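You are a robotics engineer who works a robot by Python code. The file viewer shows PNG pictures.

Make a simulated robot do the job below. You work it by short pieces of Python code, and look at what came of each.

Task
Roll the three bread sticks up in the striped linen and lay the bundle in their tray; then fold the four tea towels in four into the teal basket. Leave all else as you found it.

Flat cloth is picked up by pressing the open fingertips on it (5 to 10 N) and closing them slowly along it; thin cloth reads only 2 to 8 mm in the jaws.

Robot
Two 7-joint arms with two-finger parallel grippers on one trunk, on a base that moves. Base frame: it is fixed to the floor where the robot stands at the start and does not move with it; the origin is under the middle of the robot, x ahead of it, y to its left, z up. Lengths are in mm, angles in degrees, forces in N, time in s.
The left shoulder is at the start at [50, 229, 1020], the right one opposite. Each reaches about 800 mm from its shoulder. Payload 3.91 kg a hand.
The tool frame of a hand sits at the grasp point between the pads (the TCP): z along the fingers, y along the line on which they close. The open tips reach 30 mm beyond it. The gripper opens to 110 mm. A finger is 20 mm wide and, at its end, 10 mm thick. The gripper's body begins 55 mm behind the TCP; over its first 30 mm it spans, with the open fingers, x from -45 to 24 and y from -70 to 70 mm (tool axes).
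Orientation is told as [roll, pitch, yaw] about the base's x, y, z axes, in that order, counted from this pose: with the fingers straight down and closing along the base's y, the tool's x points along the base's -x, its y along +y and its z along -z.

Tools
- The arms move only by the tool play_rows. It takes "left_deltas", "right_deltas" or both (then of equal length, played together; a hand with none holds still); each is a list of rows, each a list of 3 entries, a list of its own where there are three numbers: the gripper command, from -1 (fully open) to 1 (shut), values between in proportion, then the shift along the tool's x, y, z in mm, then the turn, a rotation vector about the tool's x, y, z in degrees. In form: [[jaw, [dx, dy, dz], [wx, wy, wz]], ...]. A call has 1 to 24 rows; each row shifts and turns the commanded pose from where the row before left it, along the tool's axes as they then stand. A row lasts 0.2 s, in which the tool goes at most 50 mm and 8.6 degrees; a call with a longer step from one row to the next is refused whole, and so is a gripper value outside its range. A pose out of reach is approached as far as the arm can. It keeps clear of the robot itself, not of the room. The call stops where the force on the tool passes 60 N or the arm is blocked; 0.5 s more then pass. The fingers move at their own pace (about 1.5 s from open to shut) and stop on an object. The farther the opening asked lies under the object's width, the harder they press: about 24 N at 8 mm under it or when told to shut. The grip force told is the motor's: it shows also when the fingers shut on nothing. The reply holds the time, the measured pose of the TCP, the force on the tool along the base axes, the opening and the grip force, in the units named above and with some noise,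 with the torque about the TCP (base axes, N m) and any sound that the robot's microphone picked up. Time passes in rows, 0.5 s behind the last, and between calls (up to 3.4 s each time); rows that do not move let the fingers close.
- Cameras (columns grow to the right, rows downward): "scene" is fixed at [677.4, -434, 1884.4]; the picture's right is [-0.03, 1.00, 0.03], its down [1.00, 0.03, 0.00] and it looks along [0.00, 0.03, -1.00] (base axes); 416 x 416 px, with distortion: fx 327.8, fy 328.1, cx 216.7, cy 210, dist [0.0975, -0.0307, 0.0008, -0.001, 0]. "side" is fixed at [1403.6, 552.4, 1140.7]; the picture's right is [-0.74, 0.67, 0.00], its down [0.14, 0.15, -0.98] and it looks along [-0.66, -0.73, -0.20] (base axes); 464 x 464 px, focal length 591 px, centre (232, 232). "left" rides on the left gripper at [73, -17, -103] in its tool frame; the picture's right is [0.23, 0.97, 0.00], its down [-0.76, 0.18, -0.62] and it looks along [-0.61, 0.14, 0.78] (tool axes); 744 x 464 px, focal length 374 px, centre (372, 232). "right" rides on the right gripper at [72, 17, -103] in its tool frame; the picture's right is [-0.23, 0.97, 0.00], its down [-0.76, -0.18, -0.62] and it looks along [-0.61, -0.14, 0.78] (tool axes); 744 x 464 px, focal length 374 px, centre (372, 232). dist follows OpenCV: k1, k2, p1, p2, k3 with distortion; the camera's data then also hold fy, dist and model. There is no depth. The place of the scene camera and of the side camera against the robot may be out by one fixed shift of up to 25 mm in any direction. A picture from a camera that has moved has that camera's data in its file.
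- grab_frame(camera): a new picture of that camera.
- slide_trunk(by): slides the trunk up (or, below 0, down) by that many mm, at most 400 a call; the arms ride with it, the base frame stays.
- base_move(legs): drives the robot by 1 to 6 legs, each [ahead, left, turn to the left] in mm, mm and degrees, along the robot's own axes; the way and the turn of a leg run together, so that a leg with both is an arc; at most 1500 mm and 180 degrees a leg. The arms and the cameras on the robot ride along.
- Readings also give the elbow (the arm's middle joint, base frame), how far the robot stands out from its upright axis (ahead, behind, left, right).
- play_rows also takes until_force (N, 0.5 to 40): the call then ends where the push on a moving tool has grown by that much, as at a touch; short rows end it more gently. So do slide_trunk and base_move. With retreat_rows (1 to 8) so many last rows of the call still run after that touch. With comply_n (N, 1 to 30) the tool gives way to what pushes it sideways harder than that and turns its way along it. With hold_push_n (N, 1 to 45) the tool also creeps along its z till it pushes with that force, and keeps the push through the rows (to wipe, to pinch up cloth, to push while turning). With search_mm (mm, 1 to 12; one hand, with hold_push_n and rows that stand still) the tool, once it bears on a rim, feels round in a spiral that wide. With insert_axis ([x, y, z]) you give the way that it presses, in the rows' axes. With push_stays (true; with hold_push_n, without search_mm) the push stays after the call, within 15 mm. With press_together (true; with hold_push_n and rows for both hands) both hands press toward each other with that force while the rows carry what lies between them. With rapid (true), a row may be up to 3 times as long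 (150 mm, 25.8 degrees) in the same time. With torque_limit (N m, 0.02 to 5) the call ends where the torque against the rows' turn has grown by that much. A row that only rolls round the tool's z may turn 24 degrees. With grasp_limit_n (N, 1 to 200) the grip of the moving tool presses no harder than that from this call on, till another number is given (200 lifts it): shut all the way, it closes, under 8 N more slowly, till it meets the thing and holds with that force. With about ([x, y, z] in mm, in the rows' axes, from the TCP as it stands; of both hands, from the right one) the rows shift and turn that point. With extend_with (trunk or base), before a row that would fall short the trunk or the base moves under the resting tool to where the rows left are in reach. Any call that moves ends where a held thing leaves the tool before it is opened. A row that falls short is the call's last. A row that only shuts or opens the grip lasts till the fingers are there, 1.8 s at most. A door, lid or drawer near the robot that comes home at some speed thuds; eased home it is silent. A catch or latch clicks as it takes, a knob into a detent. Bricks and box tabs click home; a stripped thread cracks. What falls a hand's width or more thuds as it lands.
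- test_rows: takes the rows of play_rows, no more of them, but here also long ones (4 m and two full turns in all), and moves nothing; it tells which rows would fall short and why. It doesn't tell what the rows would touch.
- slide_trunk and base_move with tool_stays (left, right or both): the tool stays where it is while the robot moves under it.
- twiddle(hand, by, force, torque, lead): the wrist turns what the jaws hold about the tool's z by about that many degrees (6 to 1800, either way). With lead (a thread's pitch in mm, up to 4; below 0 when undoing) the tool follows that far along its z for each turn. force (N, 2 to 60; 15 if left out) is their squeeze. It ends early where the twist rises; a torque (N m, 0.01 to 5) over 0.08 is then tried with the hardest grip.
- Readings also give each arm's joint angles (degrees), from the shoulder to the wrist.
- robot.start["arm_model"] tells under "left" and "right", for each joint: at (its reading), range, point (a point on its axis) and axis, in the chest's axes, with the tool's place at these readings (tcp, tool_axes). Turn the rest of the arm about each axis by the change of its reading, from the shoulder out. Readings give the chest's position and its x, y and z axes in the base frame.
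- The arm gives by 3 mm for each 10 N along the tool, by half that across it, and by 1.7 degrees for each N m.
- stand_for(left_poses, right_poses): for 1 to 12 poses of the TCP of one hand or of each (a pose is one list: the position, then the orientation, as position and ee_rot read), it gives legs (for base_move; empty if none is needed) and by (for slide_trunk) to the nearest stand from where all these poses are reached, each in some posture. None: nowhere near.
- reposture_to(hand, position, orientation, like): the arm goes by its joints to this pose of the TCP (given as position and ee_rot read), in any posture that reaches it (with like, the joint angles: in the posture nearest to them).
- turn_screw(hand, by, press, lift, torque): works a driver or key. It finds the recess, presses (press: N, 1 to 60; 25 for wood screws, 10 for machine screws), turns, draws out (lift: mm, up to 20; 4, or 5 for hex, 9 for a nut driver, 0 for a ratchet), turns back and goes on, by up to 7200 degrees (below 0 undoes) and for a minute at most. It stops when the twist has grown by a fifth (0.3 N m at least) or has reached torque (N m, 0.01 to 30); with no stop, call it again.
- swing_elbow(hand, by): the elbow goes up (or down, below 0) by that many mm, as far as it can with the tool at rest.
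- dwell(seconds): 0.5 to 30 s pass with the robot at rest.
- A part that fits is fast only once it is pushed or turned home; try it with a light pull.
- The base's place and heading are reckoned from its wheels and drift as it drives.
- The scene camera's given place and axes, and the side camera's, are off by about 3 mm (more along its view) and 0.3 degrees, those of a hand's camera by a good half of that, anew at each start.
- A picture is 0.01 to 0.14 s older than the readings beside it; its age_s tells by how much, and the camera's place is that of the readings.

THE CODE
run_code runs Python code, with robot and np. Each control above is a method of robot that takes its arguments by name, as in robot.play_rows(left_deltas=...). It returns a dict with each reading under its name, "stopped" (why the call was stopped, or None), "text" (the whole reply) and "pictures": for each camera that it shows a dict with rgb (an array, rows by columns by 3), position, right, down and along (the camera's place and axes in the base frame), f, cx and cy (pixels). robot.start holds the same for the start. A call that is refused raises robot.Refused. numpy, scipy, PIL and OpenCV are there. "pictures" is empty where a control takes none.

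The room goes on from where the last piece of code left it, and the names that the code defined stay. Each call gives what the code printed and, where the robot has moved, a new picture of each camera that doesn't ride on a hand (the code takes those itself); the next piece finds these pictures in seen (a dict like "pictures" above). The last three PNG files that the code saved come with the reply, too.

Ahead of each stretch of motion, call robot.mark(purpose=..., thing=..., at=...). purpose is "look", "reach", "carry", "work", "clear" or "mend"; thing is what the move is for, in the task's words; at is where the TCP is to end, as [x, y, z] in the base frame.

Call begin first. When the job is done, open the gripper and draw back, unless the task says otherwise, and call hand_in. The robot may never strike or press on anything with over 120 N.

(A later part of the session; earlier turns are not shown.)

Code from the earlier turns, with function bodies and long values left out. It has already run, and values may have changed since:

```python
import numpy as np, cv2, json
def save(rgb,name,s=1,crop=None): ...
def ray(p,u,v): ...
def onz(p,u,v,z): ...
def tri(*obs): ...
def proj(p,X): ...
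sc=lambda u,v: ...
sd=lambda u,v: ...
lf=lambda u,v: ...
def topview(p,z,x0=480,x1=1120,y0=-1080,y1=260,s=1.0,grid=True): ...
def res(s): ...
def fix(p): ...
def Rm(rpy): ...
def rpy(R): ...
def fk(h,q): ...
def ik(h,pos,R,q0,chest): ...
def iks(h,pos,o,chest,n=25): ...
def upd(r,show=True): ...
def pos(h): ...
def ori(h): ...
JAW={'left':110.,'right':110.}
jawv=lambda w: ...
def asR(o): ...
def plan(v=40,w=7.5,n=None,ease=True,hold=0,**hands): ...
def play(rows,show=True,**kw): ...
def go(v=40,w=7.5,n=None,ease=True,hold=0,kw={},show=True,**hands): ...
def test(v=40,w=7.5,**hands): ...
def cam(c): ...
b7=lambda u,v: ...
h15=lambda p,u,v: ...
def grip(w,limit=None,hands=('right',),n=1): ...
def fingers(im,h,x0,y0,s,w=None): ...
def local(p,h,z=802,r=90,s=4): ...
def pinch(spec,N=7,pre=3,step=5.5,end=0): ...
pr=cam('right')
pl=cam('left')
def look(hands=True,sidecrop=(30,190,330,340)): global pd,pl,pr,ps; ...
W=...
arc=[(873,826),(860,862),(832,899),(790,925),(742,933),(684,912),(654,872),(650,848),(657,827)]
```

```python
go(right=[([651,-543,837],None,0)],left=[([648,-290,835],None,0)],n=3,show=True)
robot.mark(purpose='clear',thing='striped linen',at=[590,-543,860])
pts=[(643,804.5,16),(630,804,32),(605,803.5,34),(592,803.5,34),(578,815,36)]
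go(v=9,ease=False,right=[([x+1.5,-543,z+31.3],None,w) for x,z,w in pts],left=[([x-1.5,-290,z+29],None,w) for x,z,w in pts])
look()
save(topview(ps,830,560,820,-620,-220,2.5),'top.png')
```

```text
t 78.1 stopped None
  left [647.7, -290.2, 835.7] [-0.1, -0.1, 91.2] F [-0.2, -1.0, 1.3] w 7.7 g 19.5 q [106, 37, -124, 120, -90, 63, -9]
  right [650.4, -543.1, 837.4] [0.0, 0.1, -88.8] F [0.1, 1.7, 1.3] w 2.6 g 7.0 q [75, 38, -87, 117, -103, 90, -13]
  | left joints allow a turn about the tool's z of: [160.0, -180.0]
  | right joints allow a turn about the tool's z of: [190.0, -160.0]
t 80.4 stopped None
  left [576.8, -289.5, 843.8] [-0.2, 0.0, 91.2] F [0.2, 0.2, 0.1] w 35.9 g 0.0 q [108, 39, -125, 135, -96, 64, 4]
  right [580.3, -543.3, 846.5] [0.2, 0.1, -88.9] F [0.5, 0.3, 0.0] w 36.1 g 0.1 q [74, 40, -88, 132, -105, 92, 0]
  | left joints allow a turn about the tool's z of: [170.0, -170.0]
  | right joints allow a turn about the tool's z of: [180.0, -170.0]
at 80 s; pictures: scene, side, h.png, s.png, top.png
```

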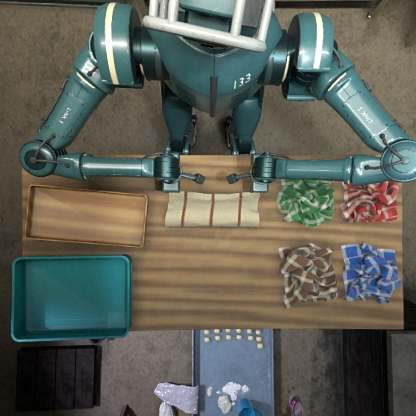

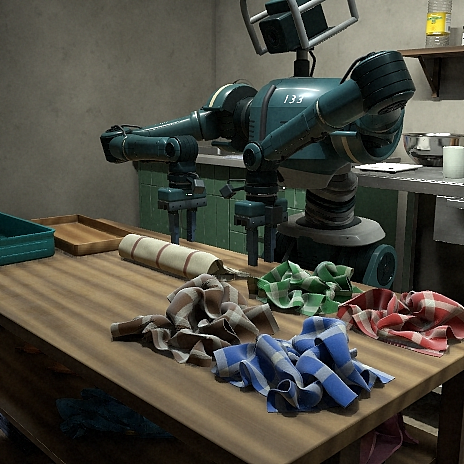

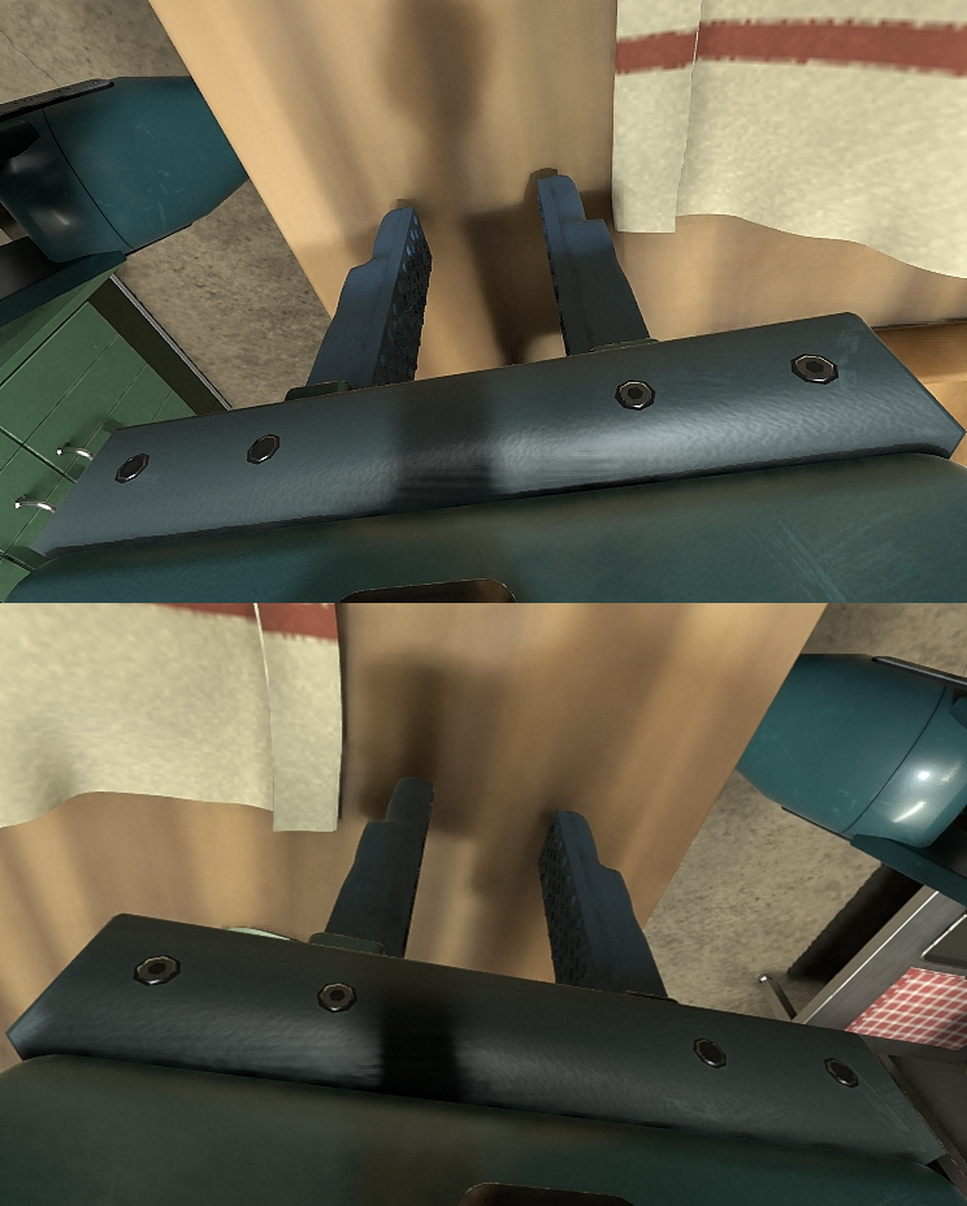

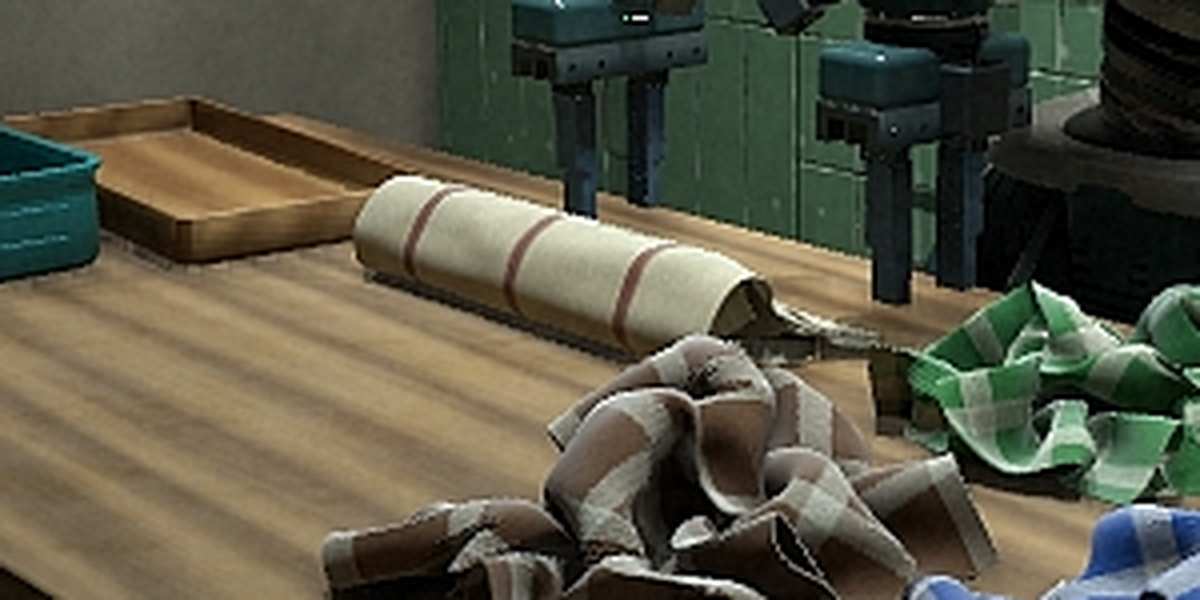

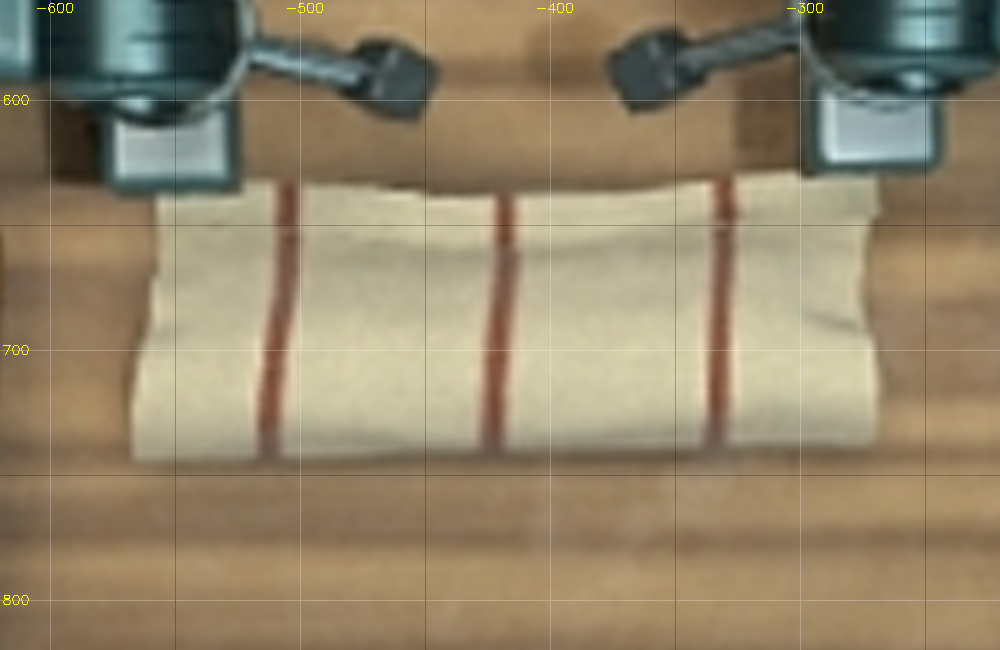

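```python
def avg(c,n=6):
    ps_=[cam(c) for i in range(n)];p=dict(ps_[0]);p['rgb']=np.mean([q['rgb'] for q in ps_],0).astype(np.uint8);return p
pd=avg('side')
im=cv2.resize((255*(pd['rgb'][225:290,110:260]/255.)**0.7).astype(np.uint8),None,fx=9,fy=9,interpolation=cv2.INTER_CUBIC)
for x in (640,660,680,700,720,740):
    for z in (802,822,842,862):
        u,v=proj(pd,[x,-272,z])[0];cv2.circle(im,(int((u+.5-110)*9),int((v+.5-225)*9)),2,(255,0,0),-1)
save(im,'s.png')
```

```text
at 80 s; pictures: s.png
```

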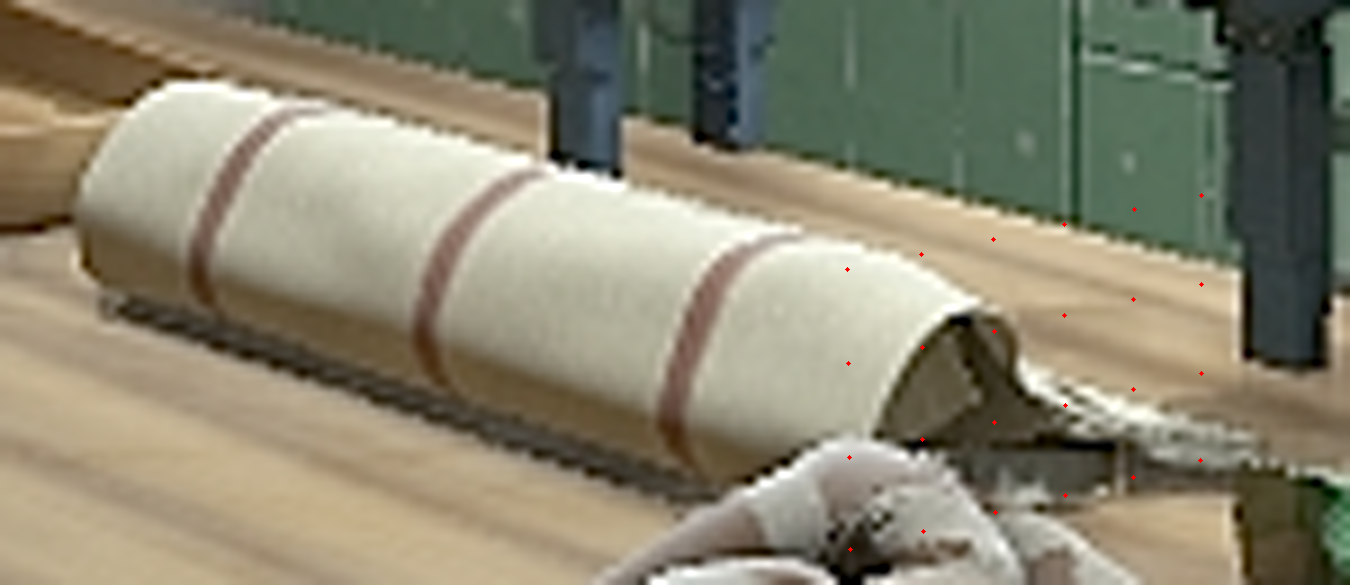

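```python
robot.mark(purpose='reach',thing='bundle',at=[701,-420,840])
W=dict(right=[([610,-520,905],None,70),([690,-430,918],None,98),([701,-420,890],[0,0,-88.8],98)],
       left=[([572,-270,915],None,38),([570,-245,955],None,38),([570,-240,960],None,38)])
test(**W);go(**W)
look(sidecrop=None)
save(local(pr,'right',z=815),'t.png')
```

```text
8 rows: every row is in reach
t 82.5 stopped None
  left [570.7, -240.4, 960.2] [-0.2, 0.1, 91.1] F [0.1, -0.2, 0.3] w 38.9 g 0.1 q [126, 56, -117, 139, -74, 78, -11]
  right [700.7, -418.9, 889.7] [-0.4, -0.1, -88.9] F [0.0, 0.3, 0.1] w 96.2 g 0.1 q [82, 13, -84, 93, -97, 94, -12]
  | left joints allow a turn about the tool's z of: [160.0, -190.0]
  | right joints allow a turn about the tool's z of: [190.0, -160.0]
at 82 s; pictures: scene, side, h.png, t.png
```

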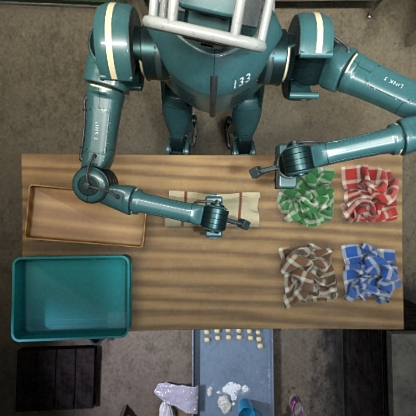

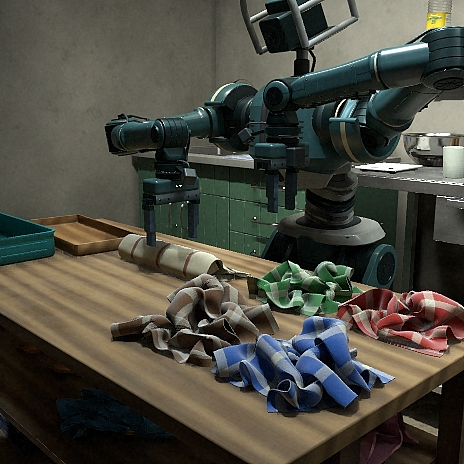

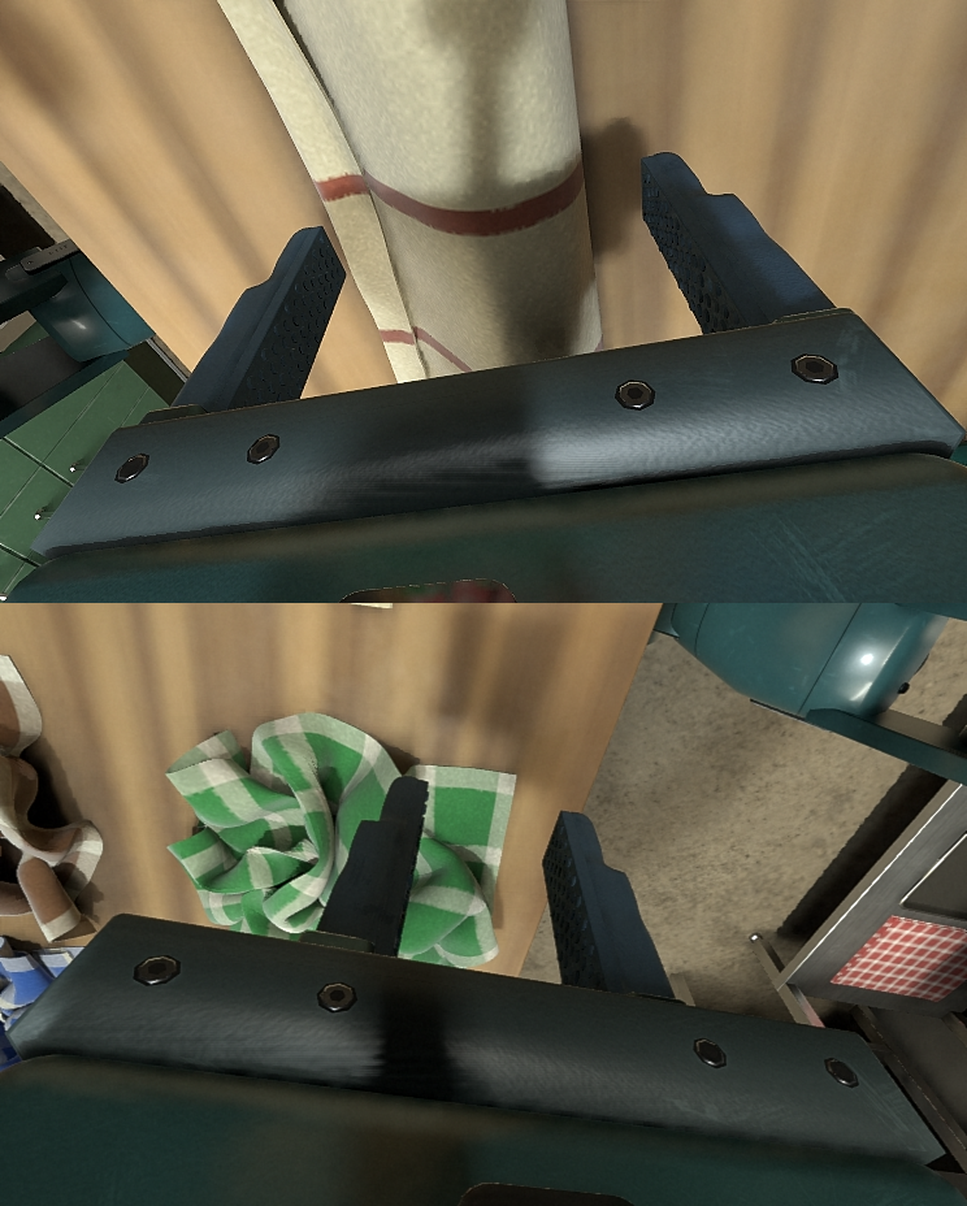

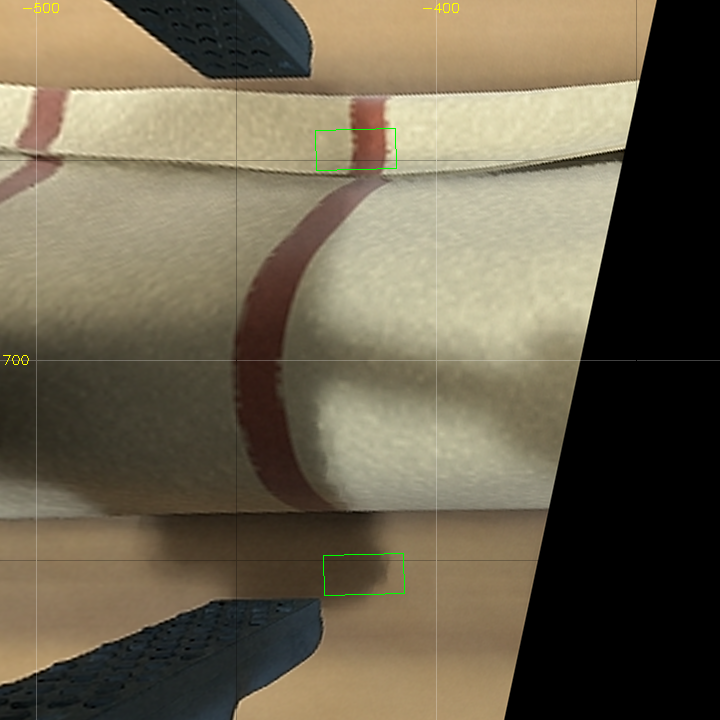

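```python
go(right=[([700.5,-420,862],None,92),([700.5,-420,839.5],None,92)],v=15)
grip(0,12)
look()
```

```text
t 84.0 stopped None
  left [569.7, -240.0, 960.1] [-0.2, 0.1, 91.1] F [0.1, 0.3, 0.1] w 38.9 g 0.2 q [126, 56, -117, 139, -74, 78, -11]
  right [700.7, -420.6, 839.1] [-0.3, 0.0, -89.0] F [0.3, 0.2, 0.1] w 92.2 g 0.0 q [78, 13, -88, 92, -102, 90, -12]
  | right joints allow a turn about the tool's z of: [190.0, -160.0]
t 85.6 stopped None
  left [569.6, -240.0, 960.2] [-0.2, 0.1, 91.1] F [0.0, 0.0, 0.1] w 38.9 g 0.1 q [126, 56, -117, 139, -74, 78, -11]
  right [700.8, -420.6, 839.8] [-0.3, 0.0, -89.0] F [0.2, 0.1, 1.2] w 66.4 g 10.8 q [78, 13, -88, 92, -102, 90, -12]
  | right joints allow a turn about the tool's z of: [190.0, -160.0]
at 86 s; pictures: scene, side, h.png, s.png
```

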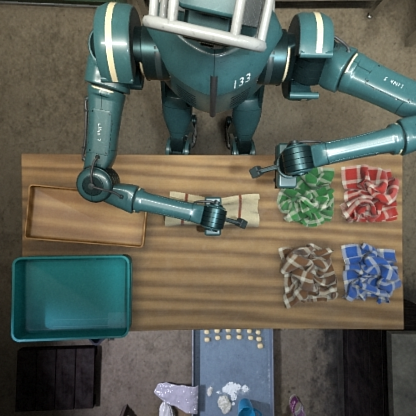

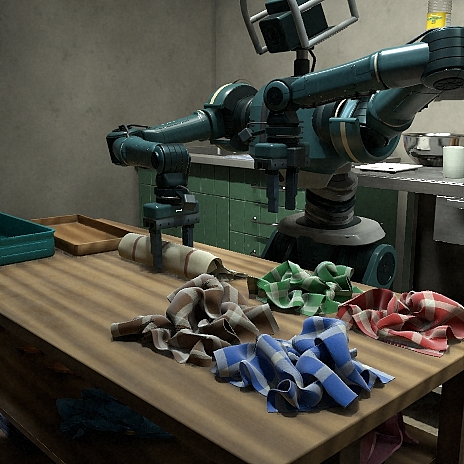

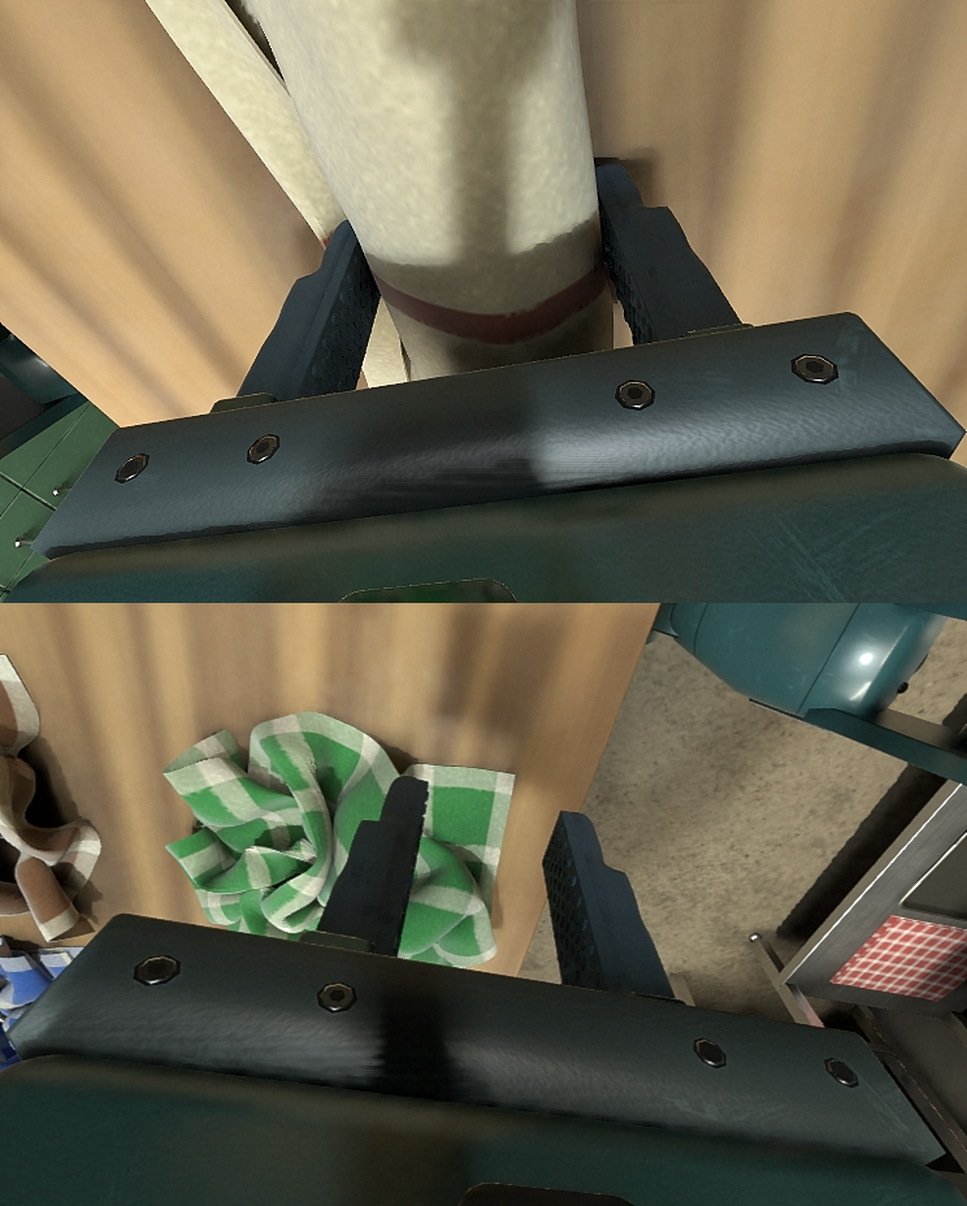

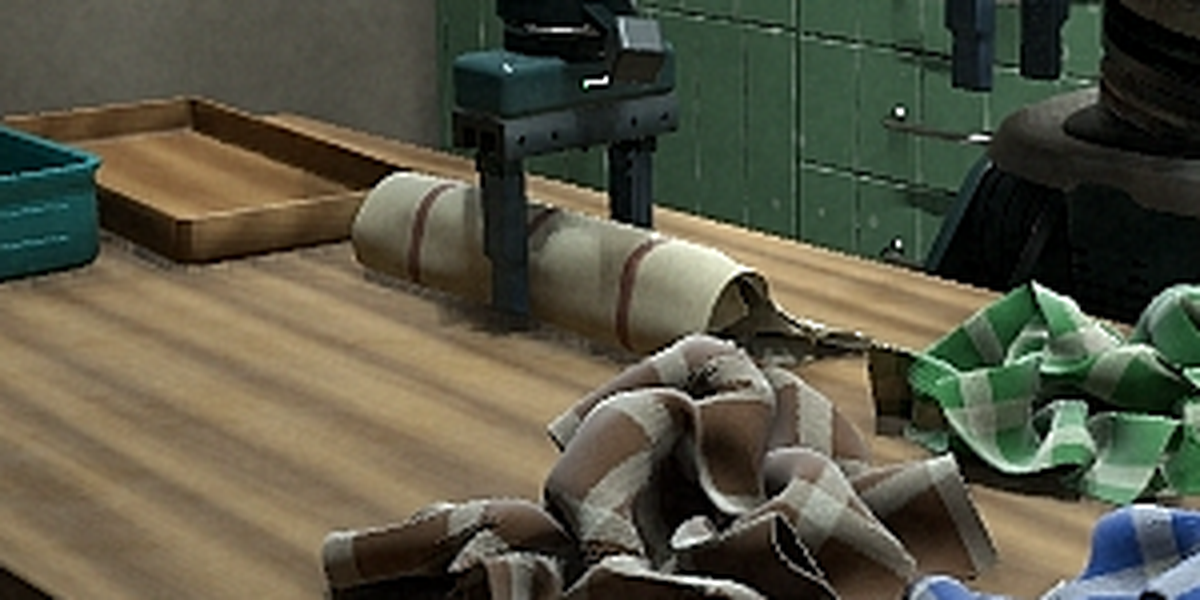

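```python
robot.mark(purpose='carry',thing='bundle',at=[712,-812,843])
go(v=30,right=[([701,-422,875],None,None),([708,-480,925],[0,0,-89.5],None),([728,-740,930],[0,0,-93],None),([738,-812,900],[0,0,-94],None)])
look(sidecrop=(0,150,200,300))
```

```text
t 87.3 stopped stopped in row 5 (right hand): the held thing left the tool; the commanded pose is now the measured one
  left [569.7, -240.1, 960.2] [-0.2, 0.1, 91.1] F [0.0, 0.2, 0.1] w 38.9 g 0.1 q [126, 56, -117, 139, -74, 78, -11]
  right [705.7, -462.2, 917.0] [0.0, -0.1, -89.0] F [0.2, 0.0, 0.2] w 33.5 g 0.0 q [84, 20, -82, 98, -94, 97, -14]
  | right joints allow a turn about the tool's z of: [190.0, -150.0]
  | stopped in row 5 (right hand): the held thing left the tool; the commanded pose is now the measured one
at 88 s; pictures: scene, side, h.png, s.png
```

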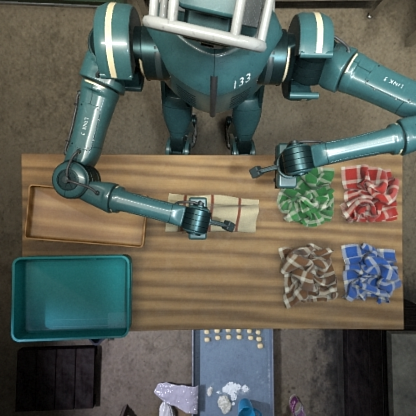

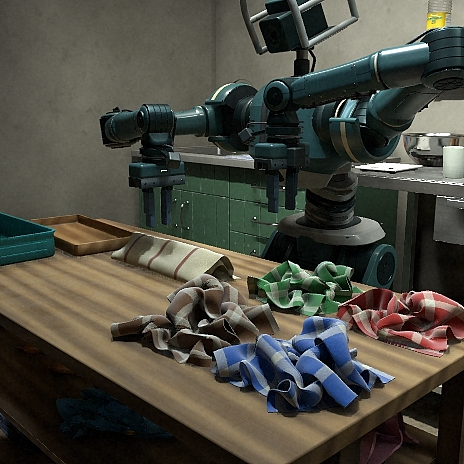

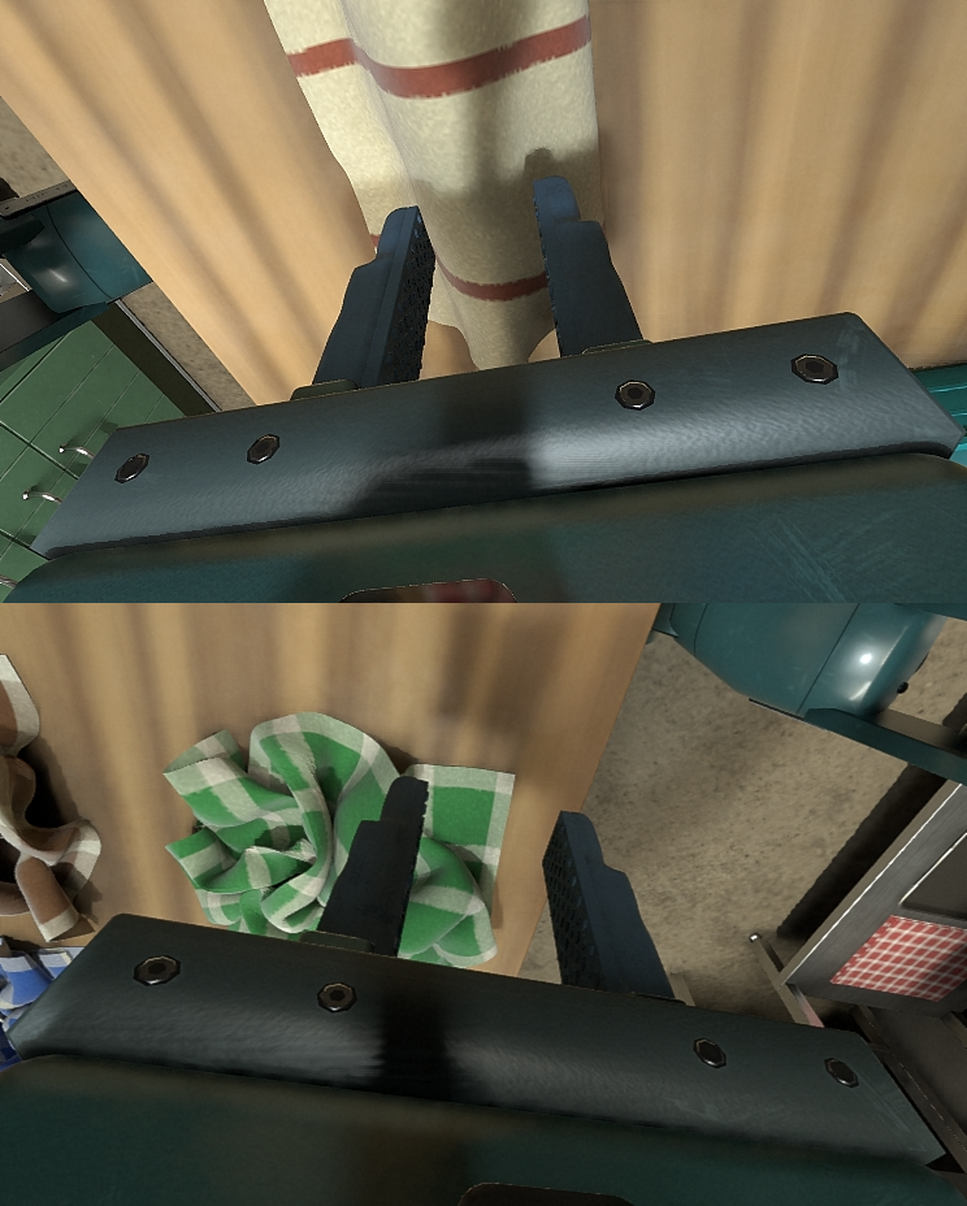

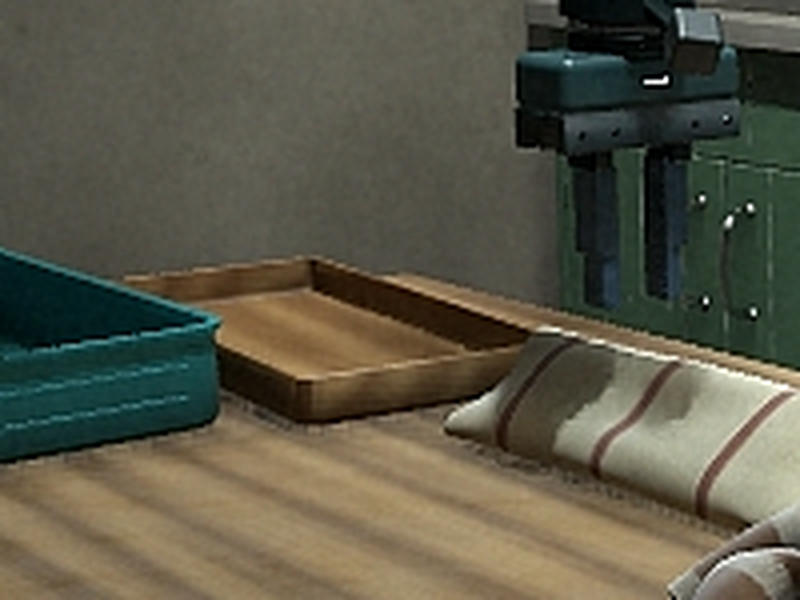

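```python
def sidezoom(box,f=9,gam=0.7,pts=None,name='s.png'):
    p=avg('side');x0,y0,x1,y1=box
    im=cv2.resize((255*(p['rgb'][y0:y1,x0:x1]/255.)**gam).astype(np.uint8),None,fx=f,fy=f,interpolation=cv2.INTER_CUBIC)
    for X in (pts or []):
        u,v=proj(p,X)[0];cv2.circle(im,(int((u+.5-x0)*f),int((v+.5-y0)*f)),2,(255,0,0),-1)
    save(im,name);return p
pd=sidezoom((105,222,255,292),pts=[[x,-272,z] for x in (640,660,680,700,720,740,760) for z in (802,822,842,862)])
ps=avg('scene');save(topview(ps,825,600,820,-620,-220,3),'top.png')
save(topview(pr,820,600,820,-620,-340,4),'t.png')
```

```text
at 90 s; pictures: s.png, top.png, t.png
```

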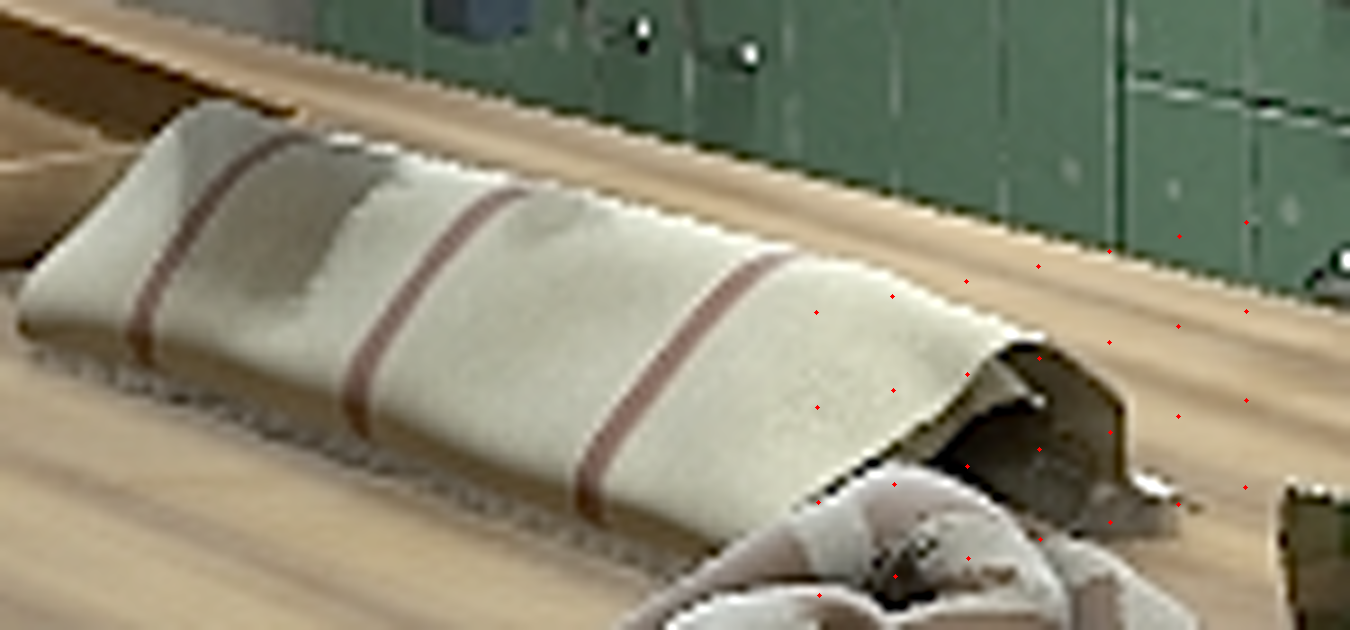

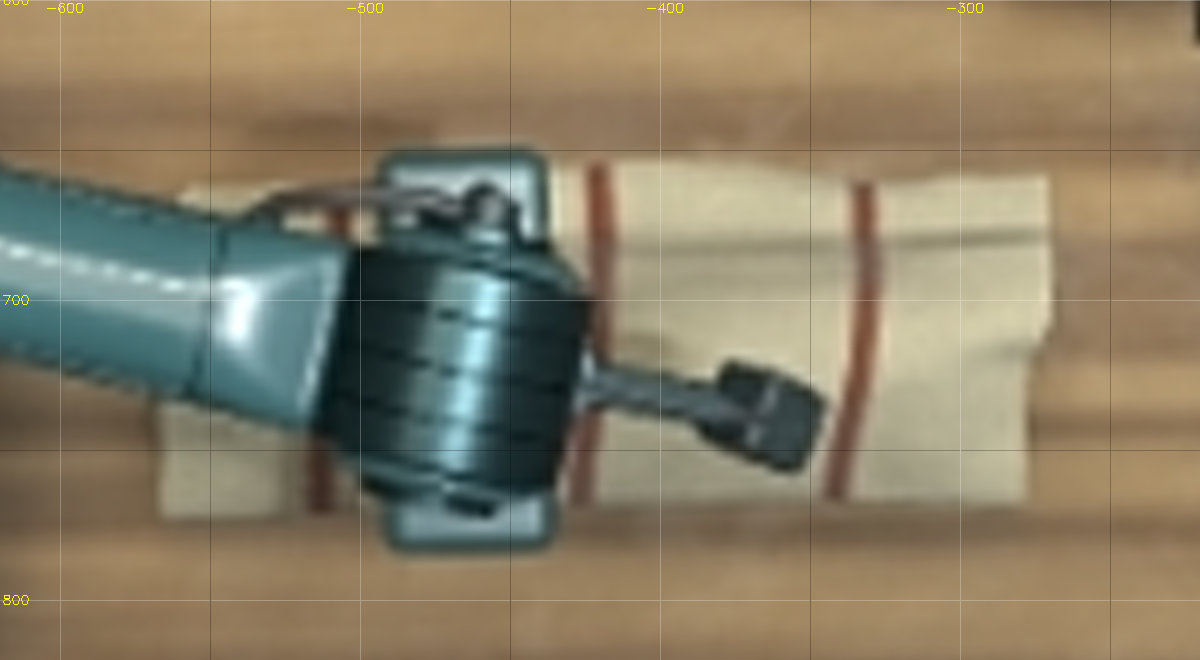

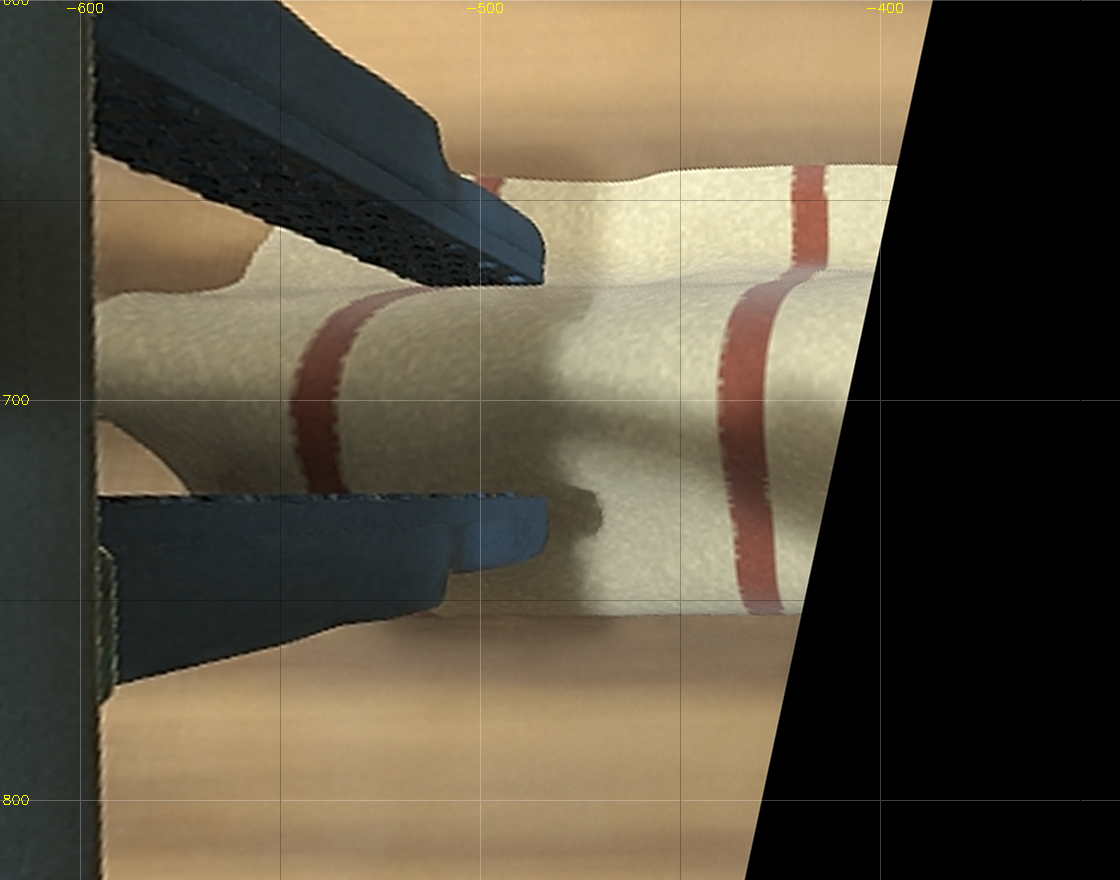

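```python
pr=cam('right');pl=cam('left');ps=avg('scene')
save(topview(ps,815,600,820,-620,-220,3),'top.png')
save(topview(pr,812,600,820,-620,-340,4),'t.png')
pd=sidezoom((105,222,255,292),pts=[[x,-272,z] for x in (640,660,680,700,720,740,760) for z in (802,822,842,862)])
```

```text
at 90 s; pictures: top.png, t.png, s.png
```

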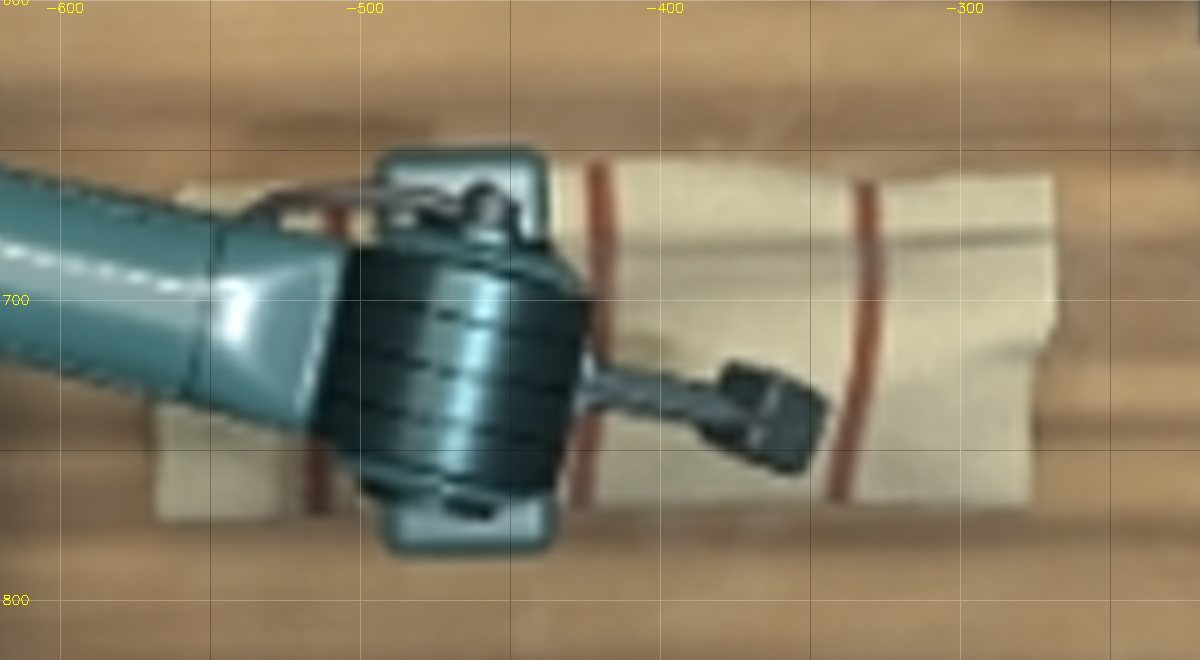

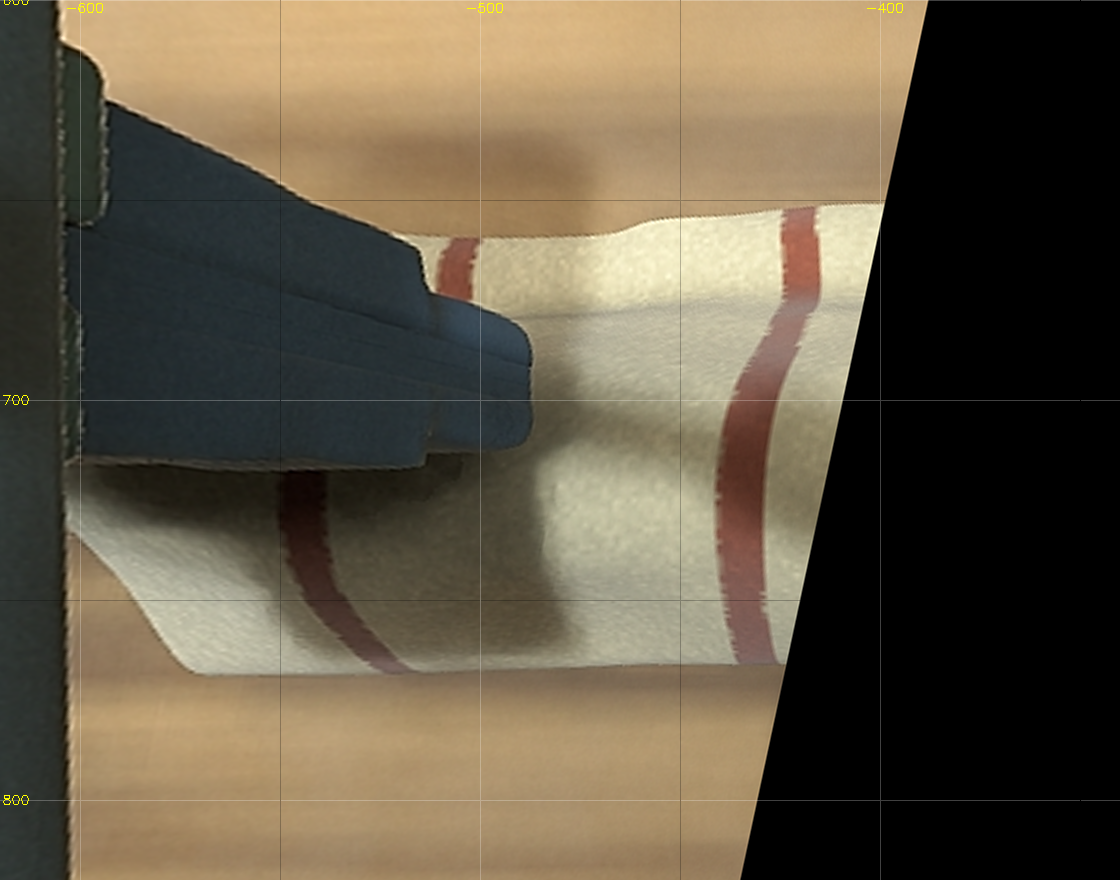

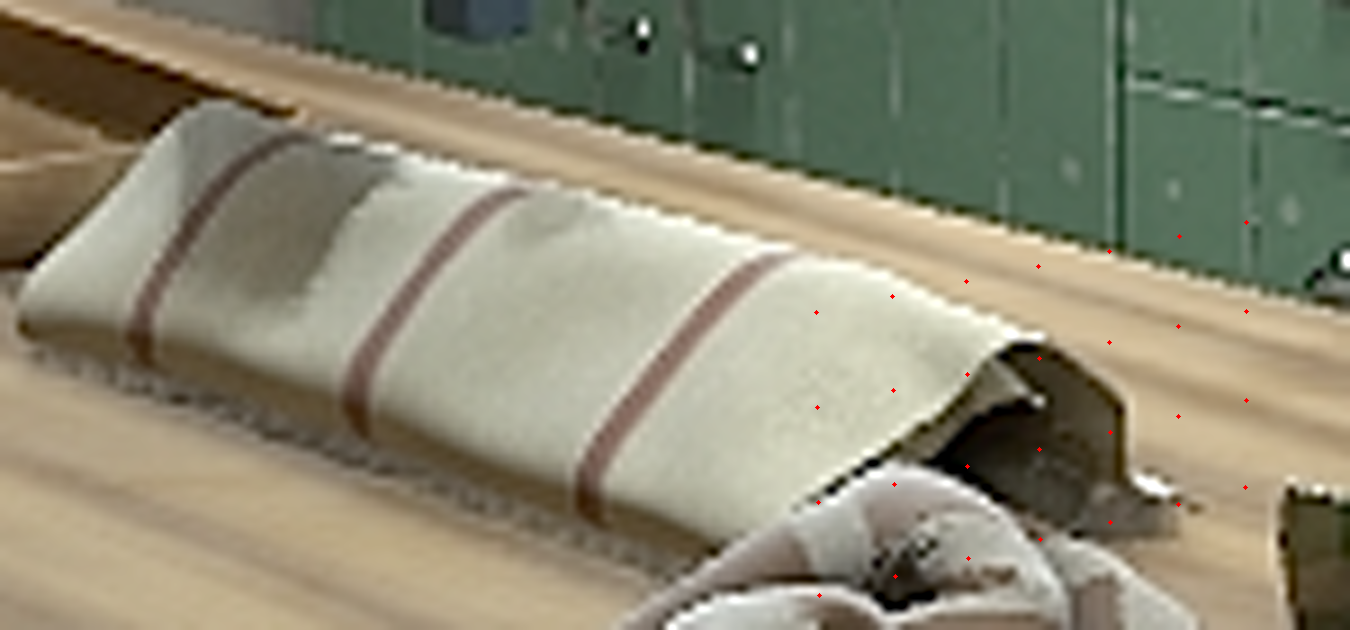

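```python
JAW['right']=0
robot.mark(purpose='mend',thing='bundle: new grip at both ends after it slipped',at=[718,-546,834])
W=dict(right=[([712,-510,917],None,70),([718,-544,905],[0,0,-89],110),([718,-546,888],None,110)],
       left=[([650,-262,945],None,80),([714,-294,908],[0,0,91],110),([716,-296,886],None,110)])
test(**W);go(v=30,**W)
look(sidecrop=None)
save(np.hstack([local(pr,'right',z=812),local(pl,'left',z=812)]),'t.png')
```

```text
7 rows: every row is in reach
t 92.1 stopped None
  left [715.8, -296.0, 885.3] [0.1, -0.1, 91.2] F [-0.1, 0.0, 0.2] w 109.8 g 0.0 q [109, 34, -118, 106, -79, 69, -22]
  right [718.0, -545.8, 888.5] [0.3, 0.0, -89.0] F [0.3, 0.2, 0.0] w 110.0 g 0.1 q [81, 34, -83, 103, -97, 94, -23]
  | left joints allow a turn about the tool's z of: [150.0, -200.0]
  | right joints allow a turn about the tool's z of: [200.0, -150.0]
at 92 s; pictures: scene, side, h.png, t.png
```

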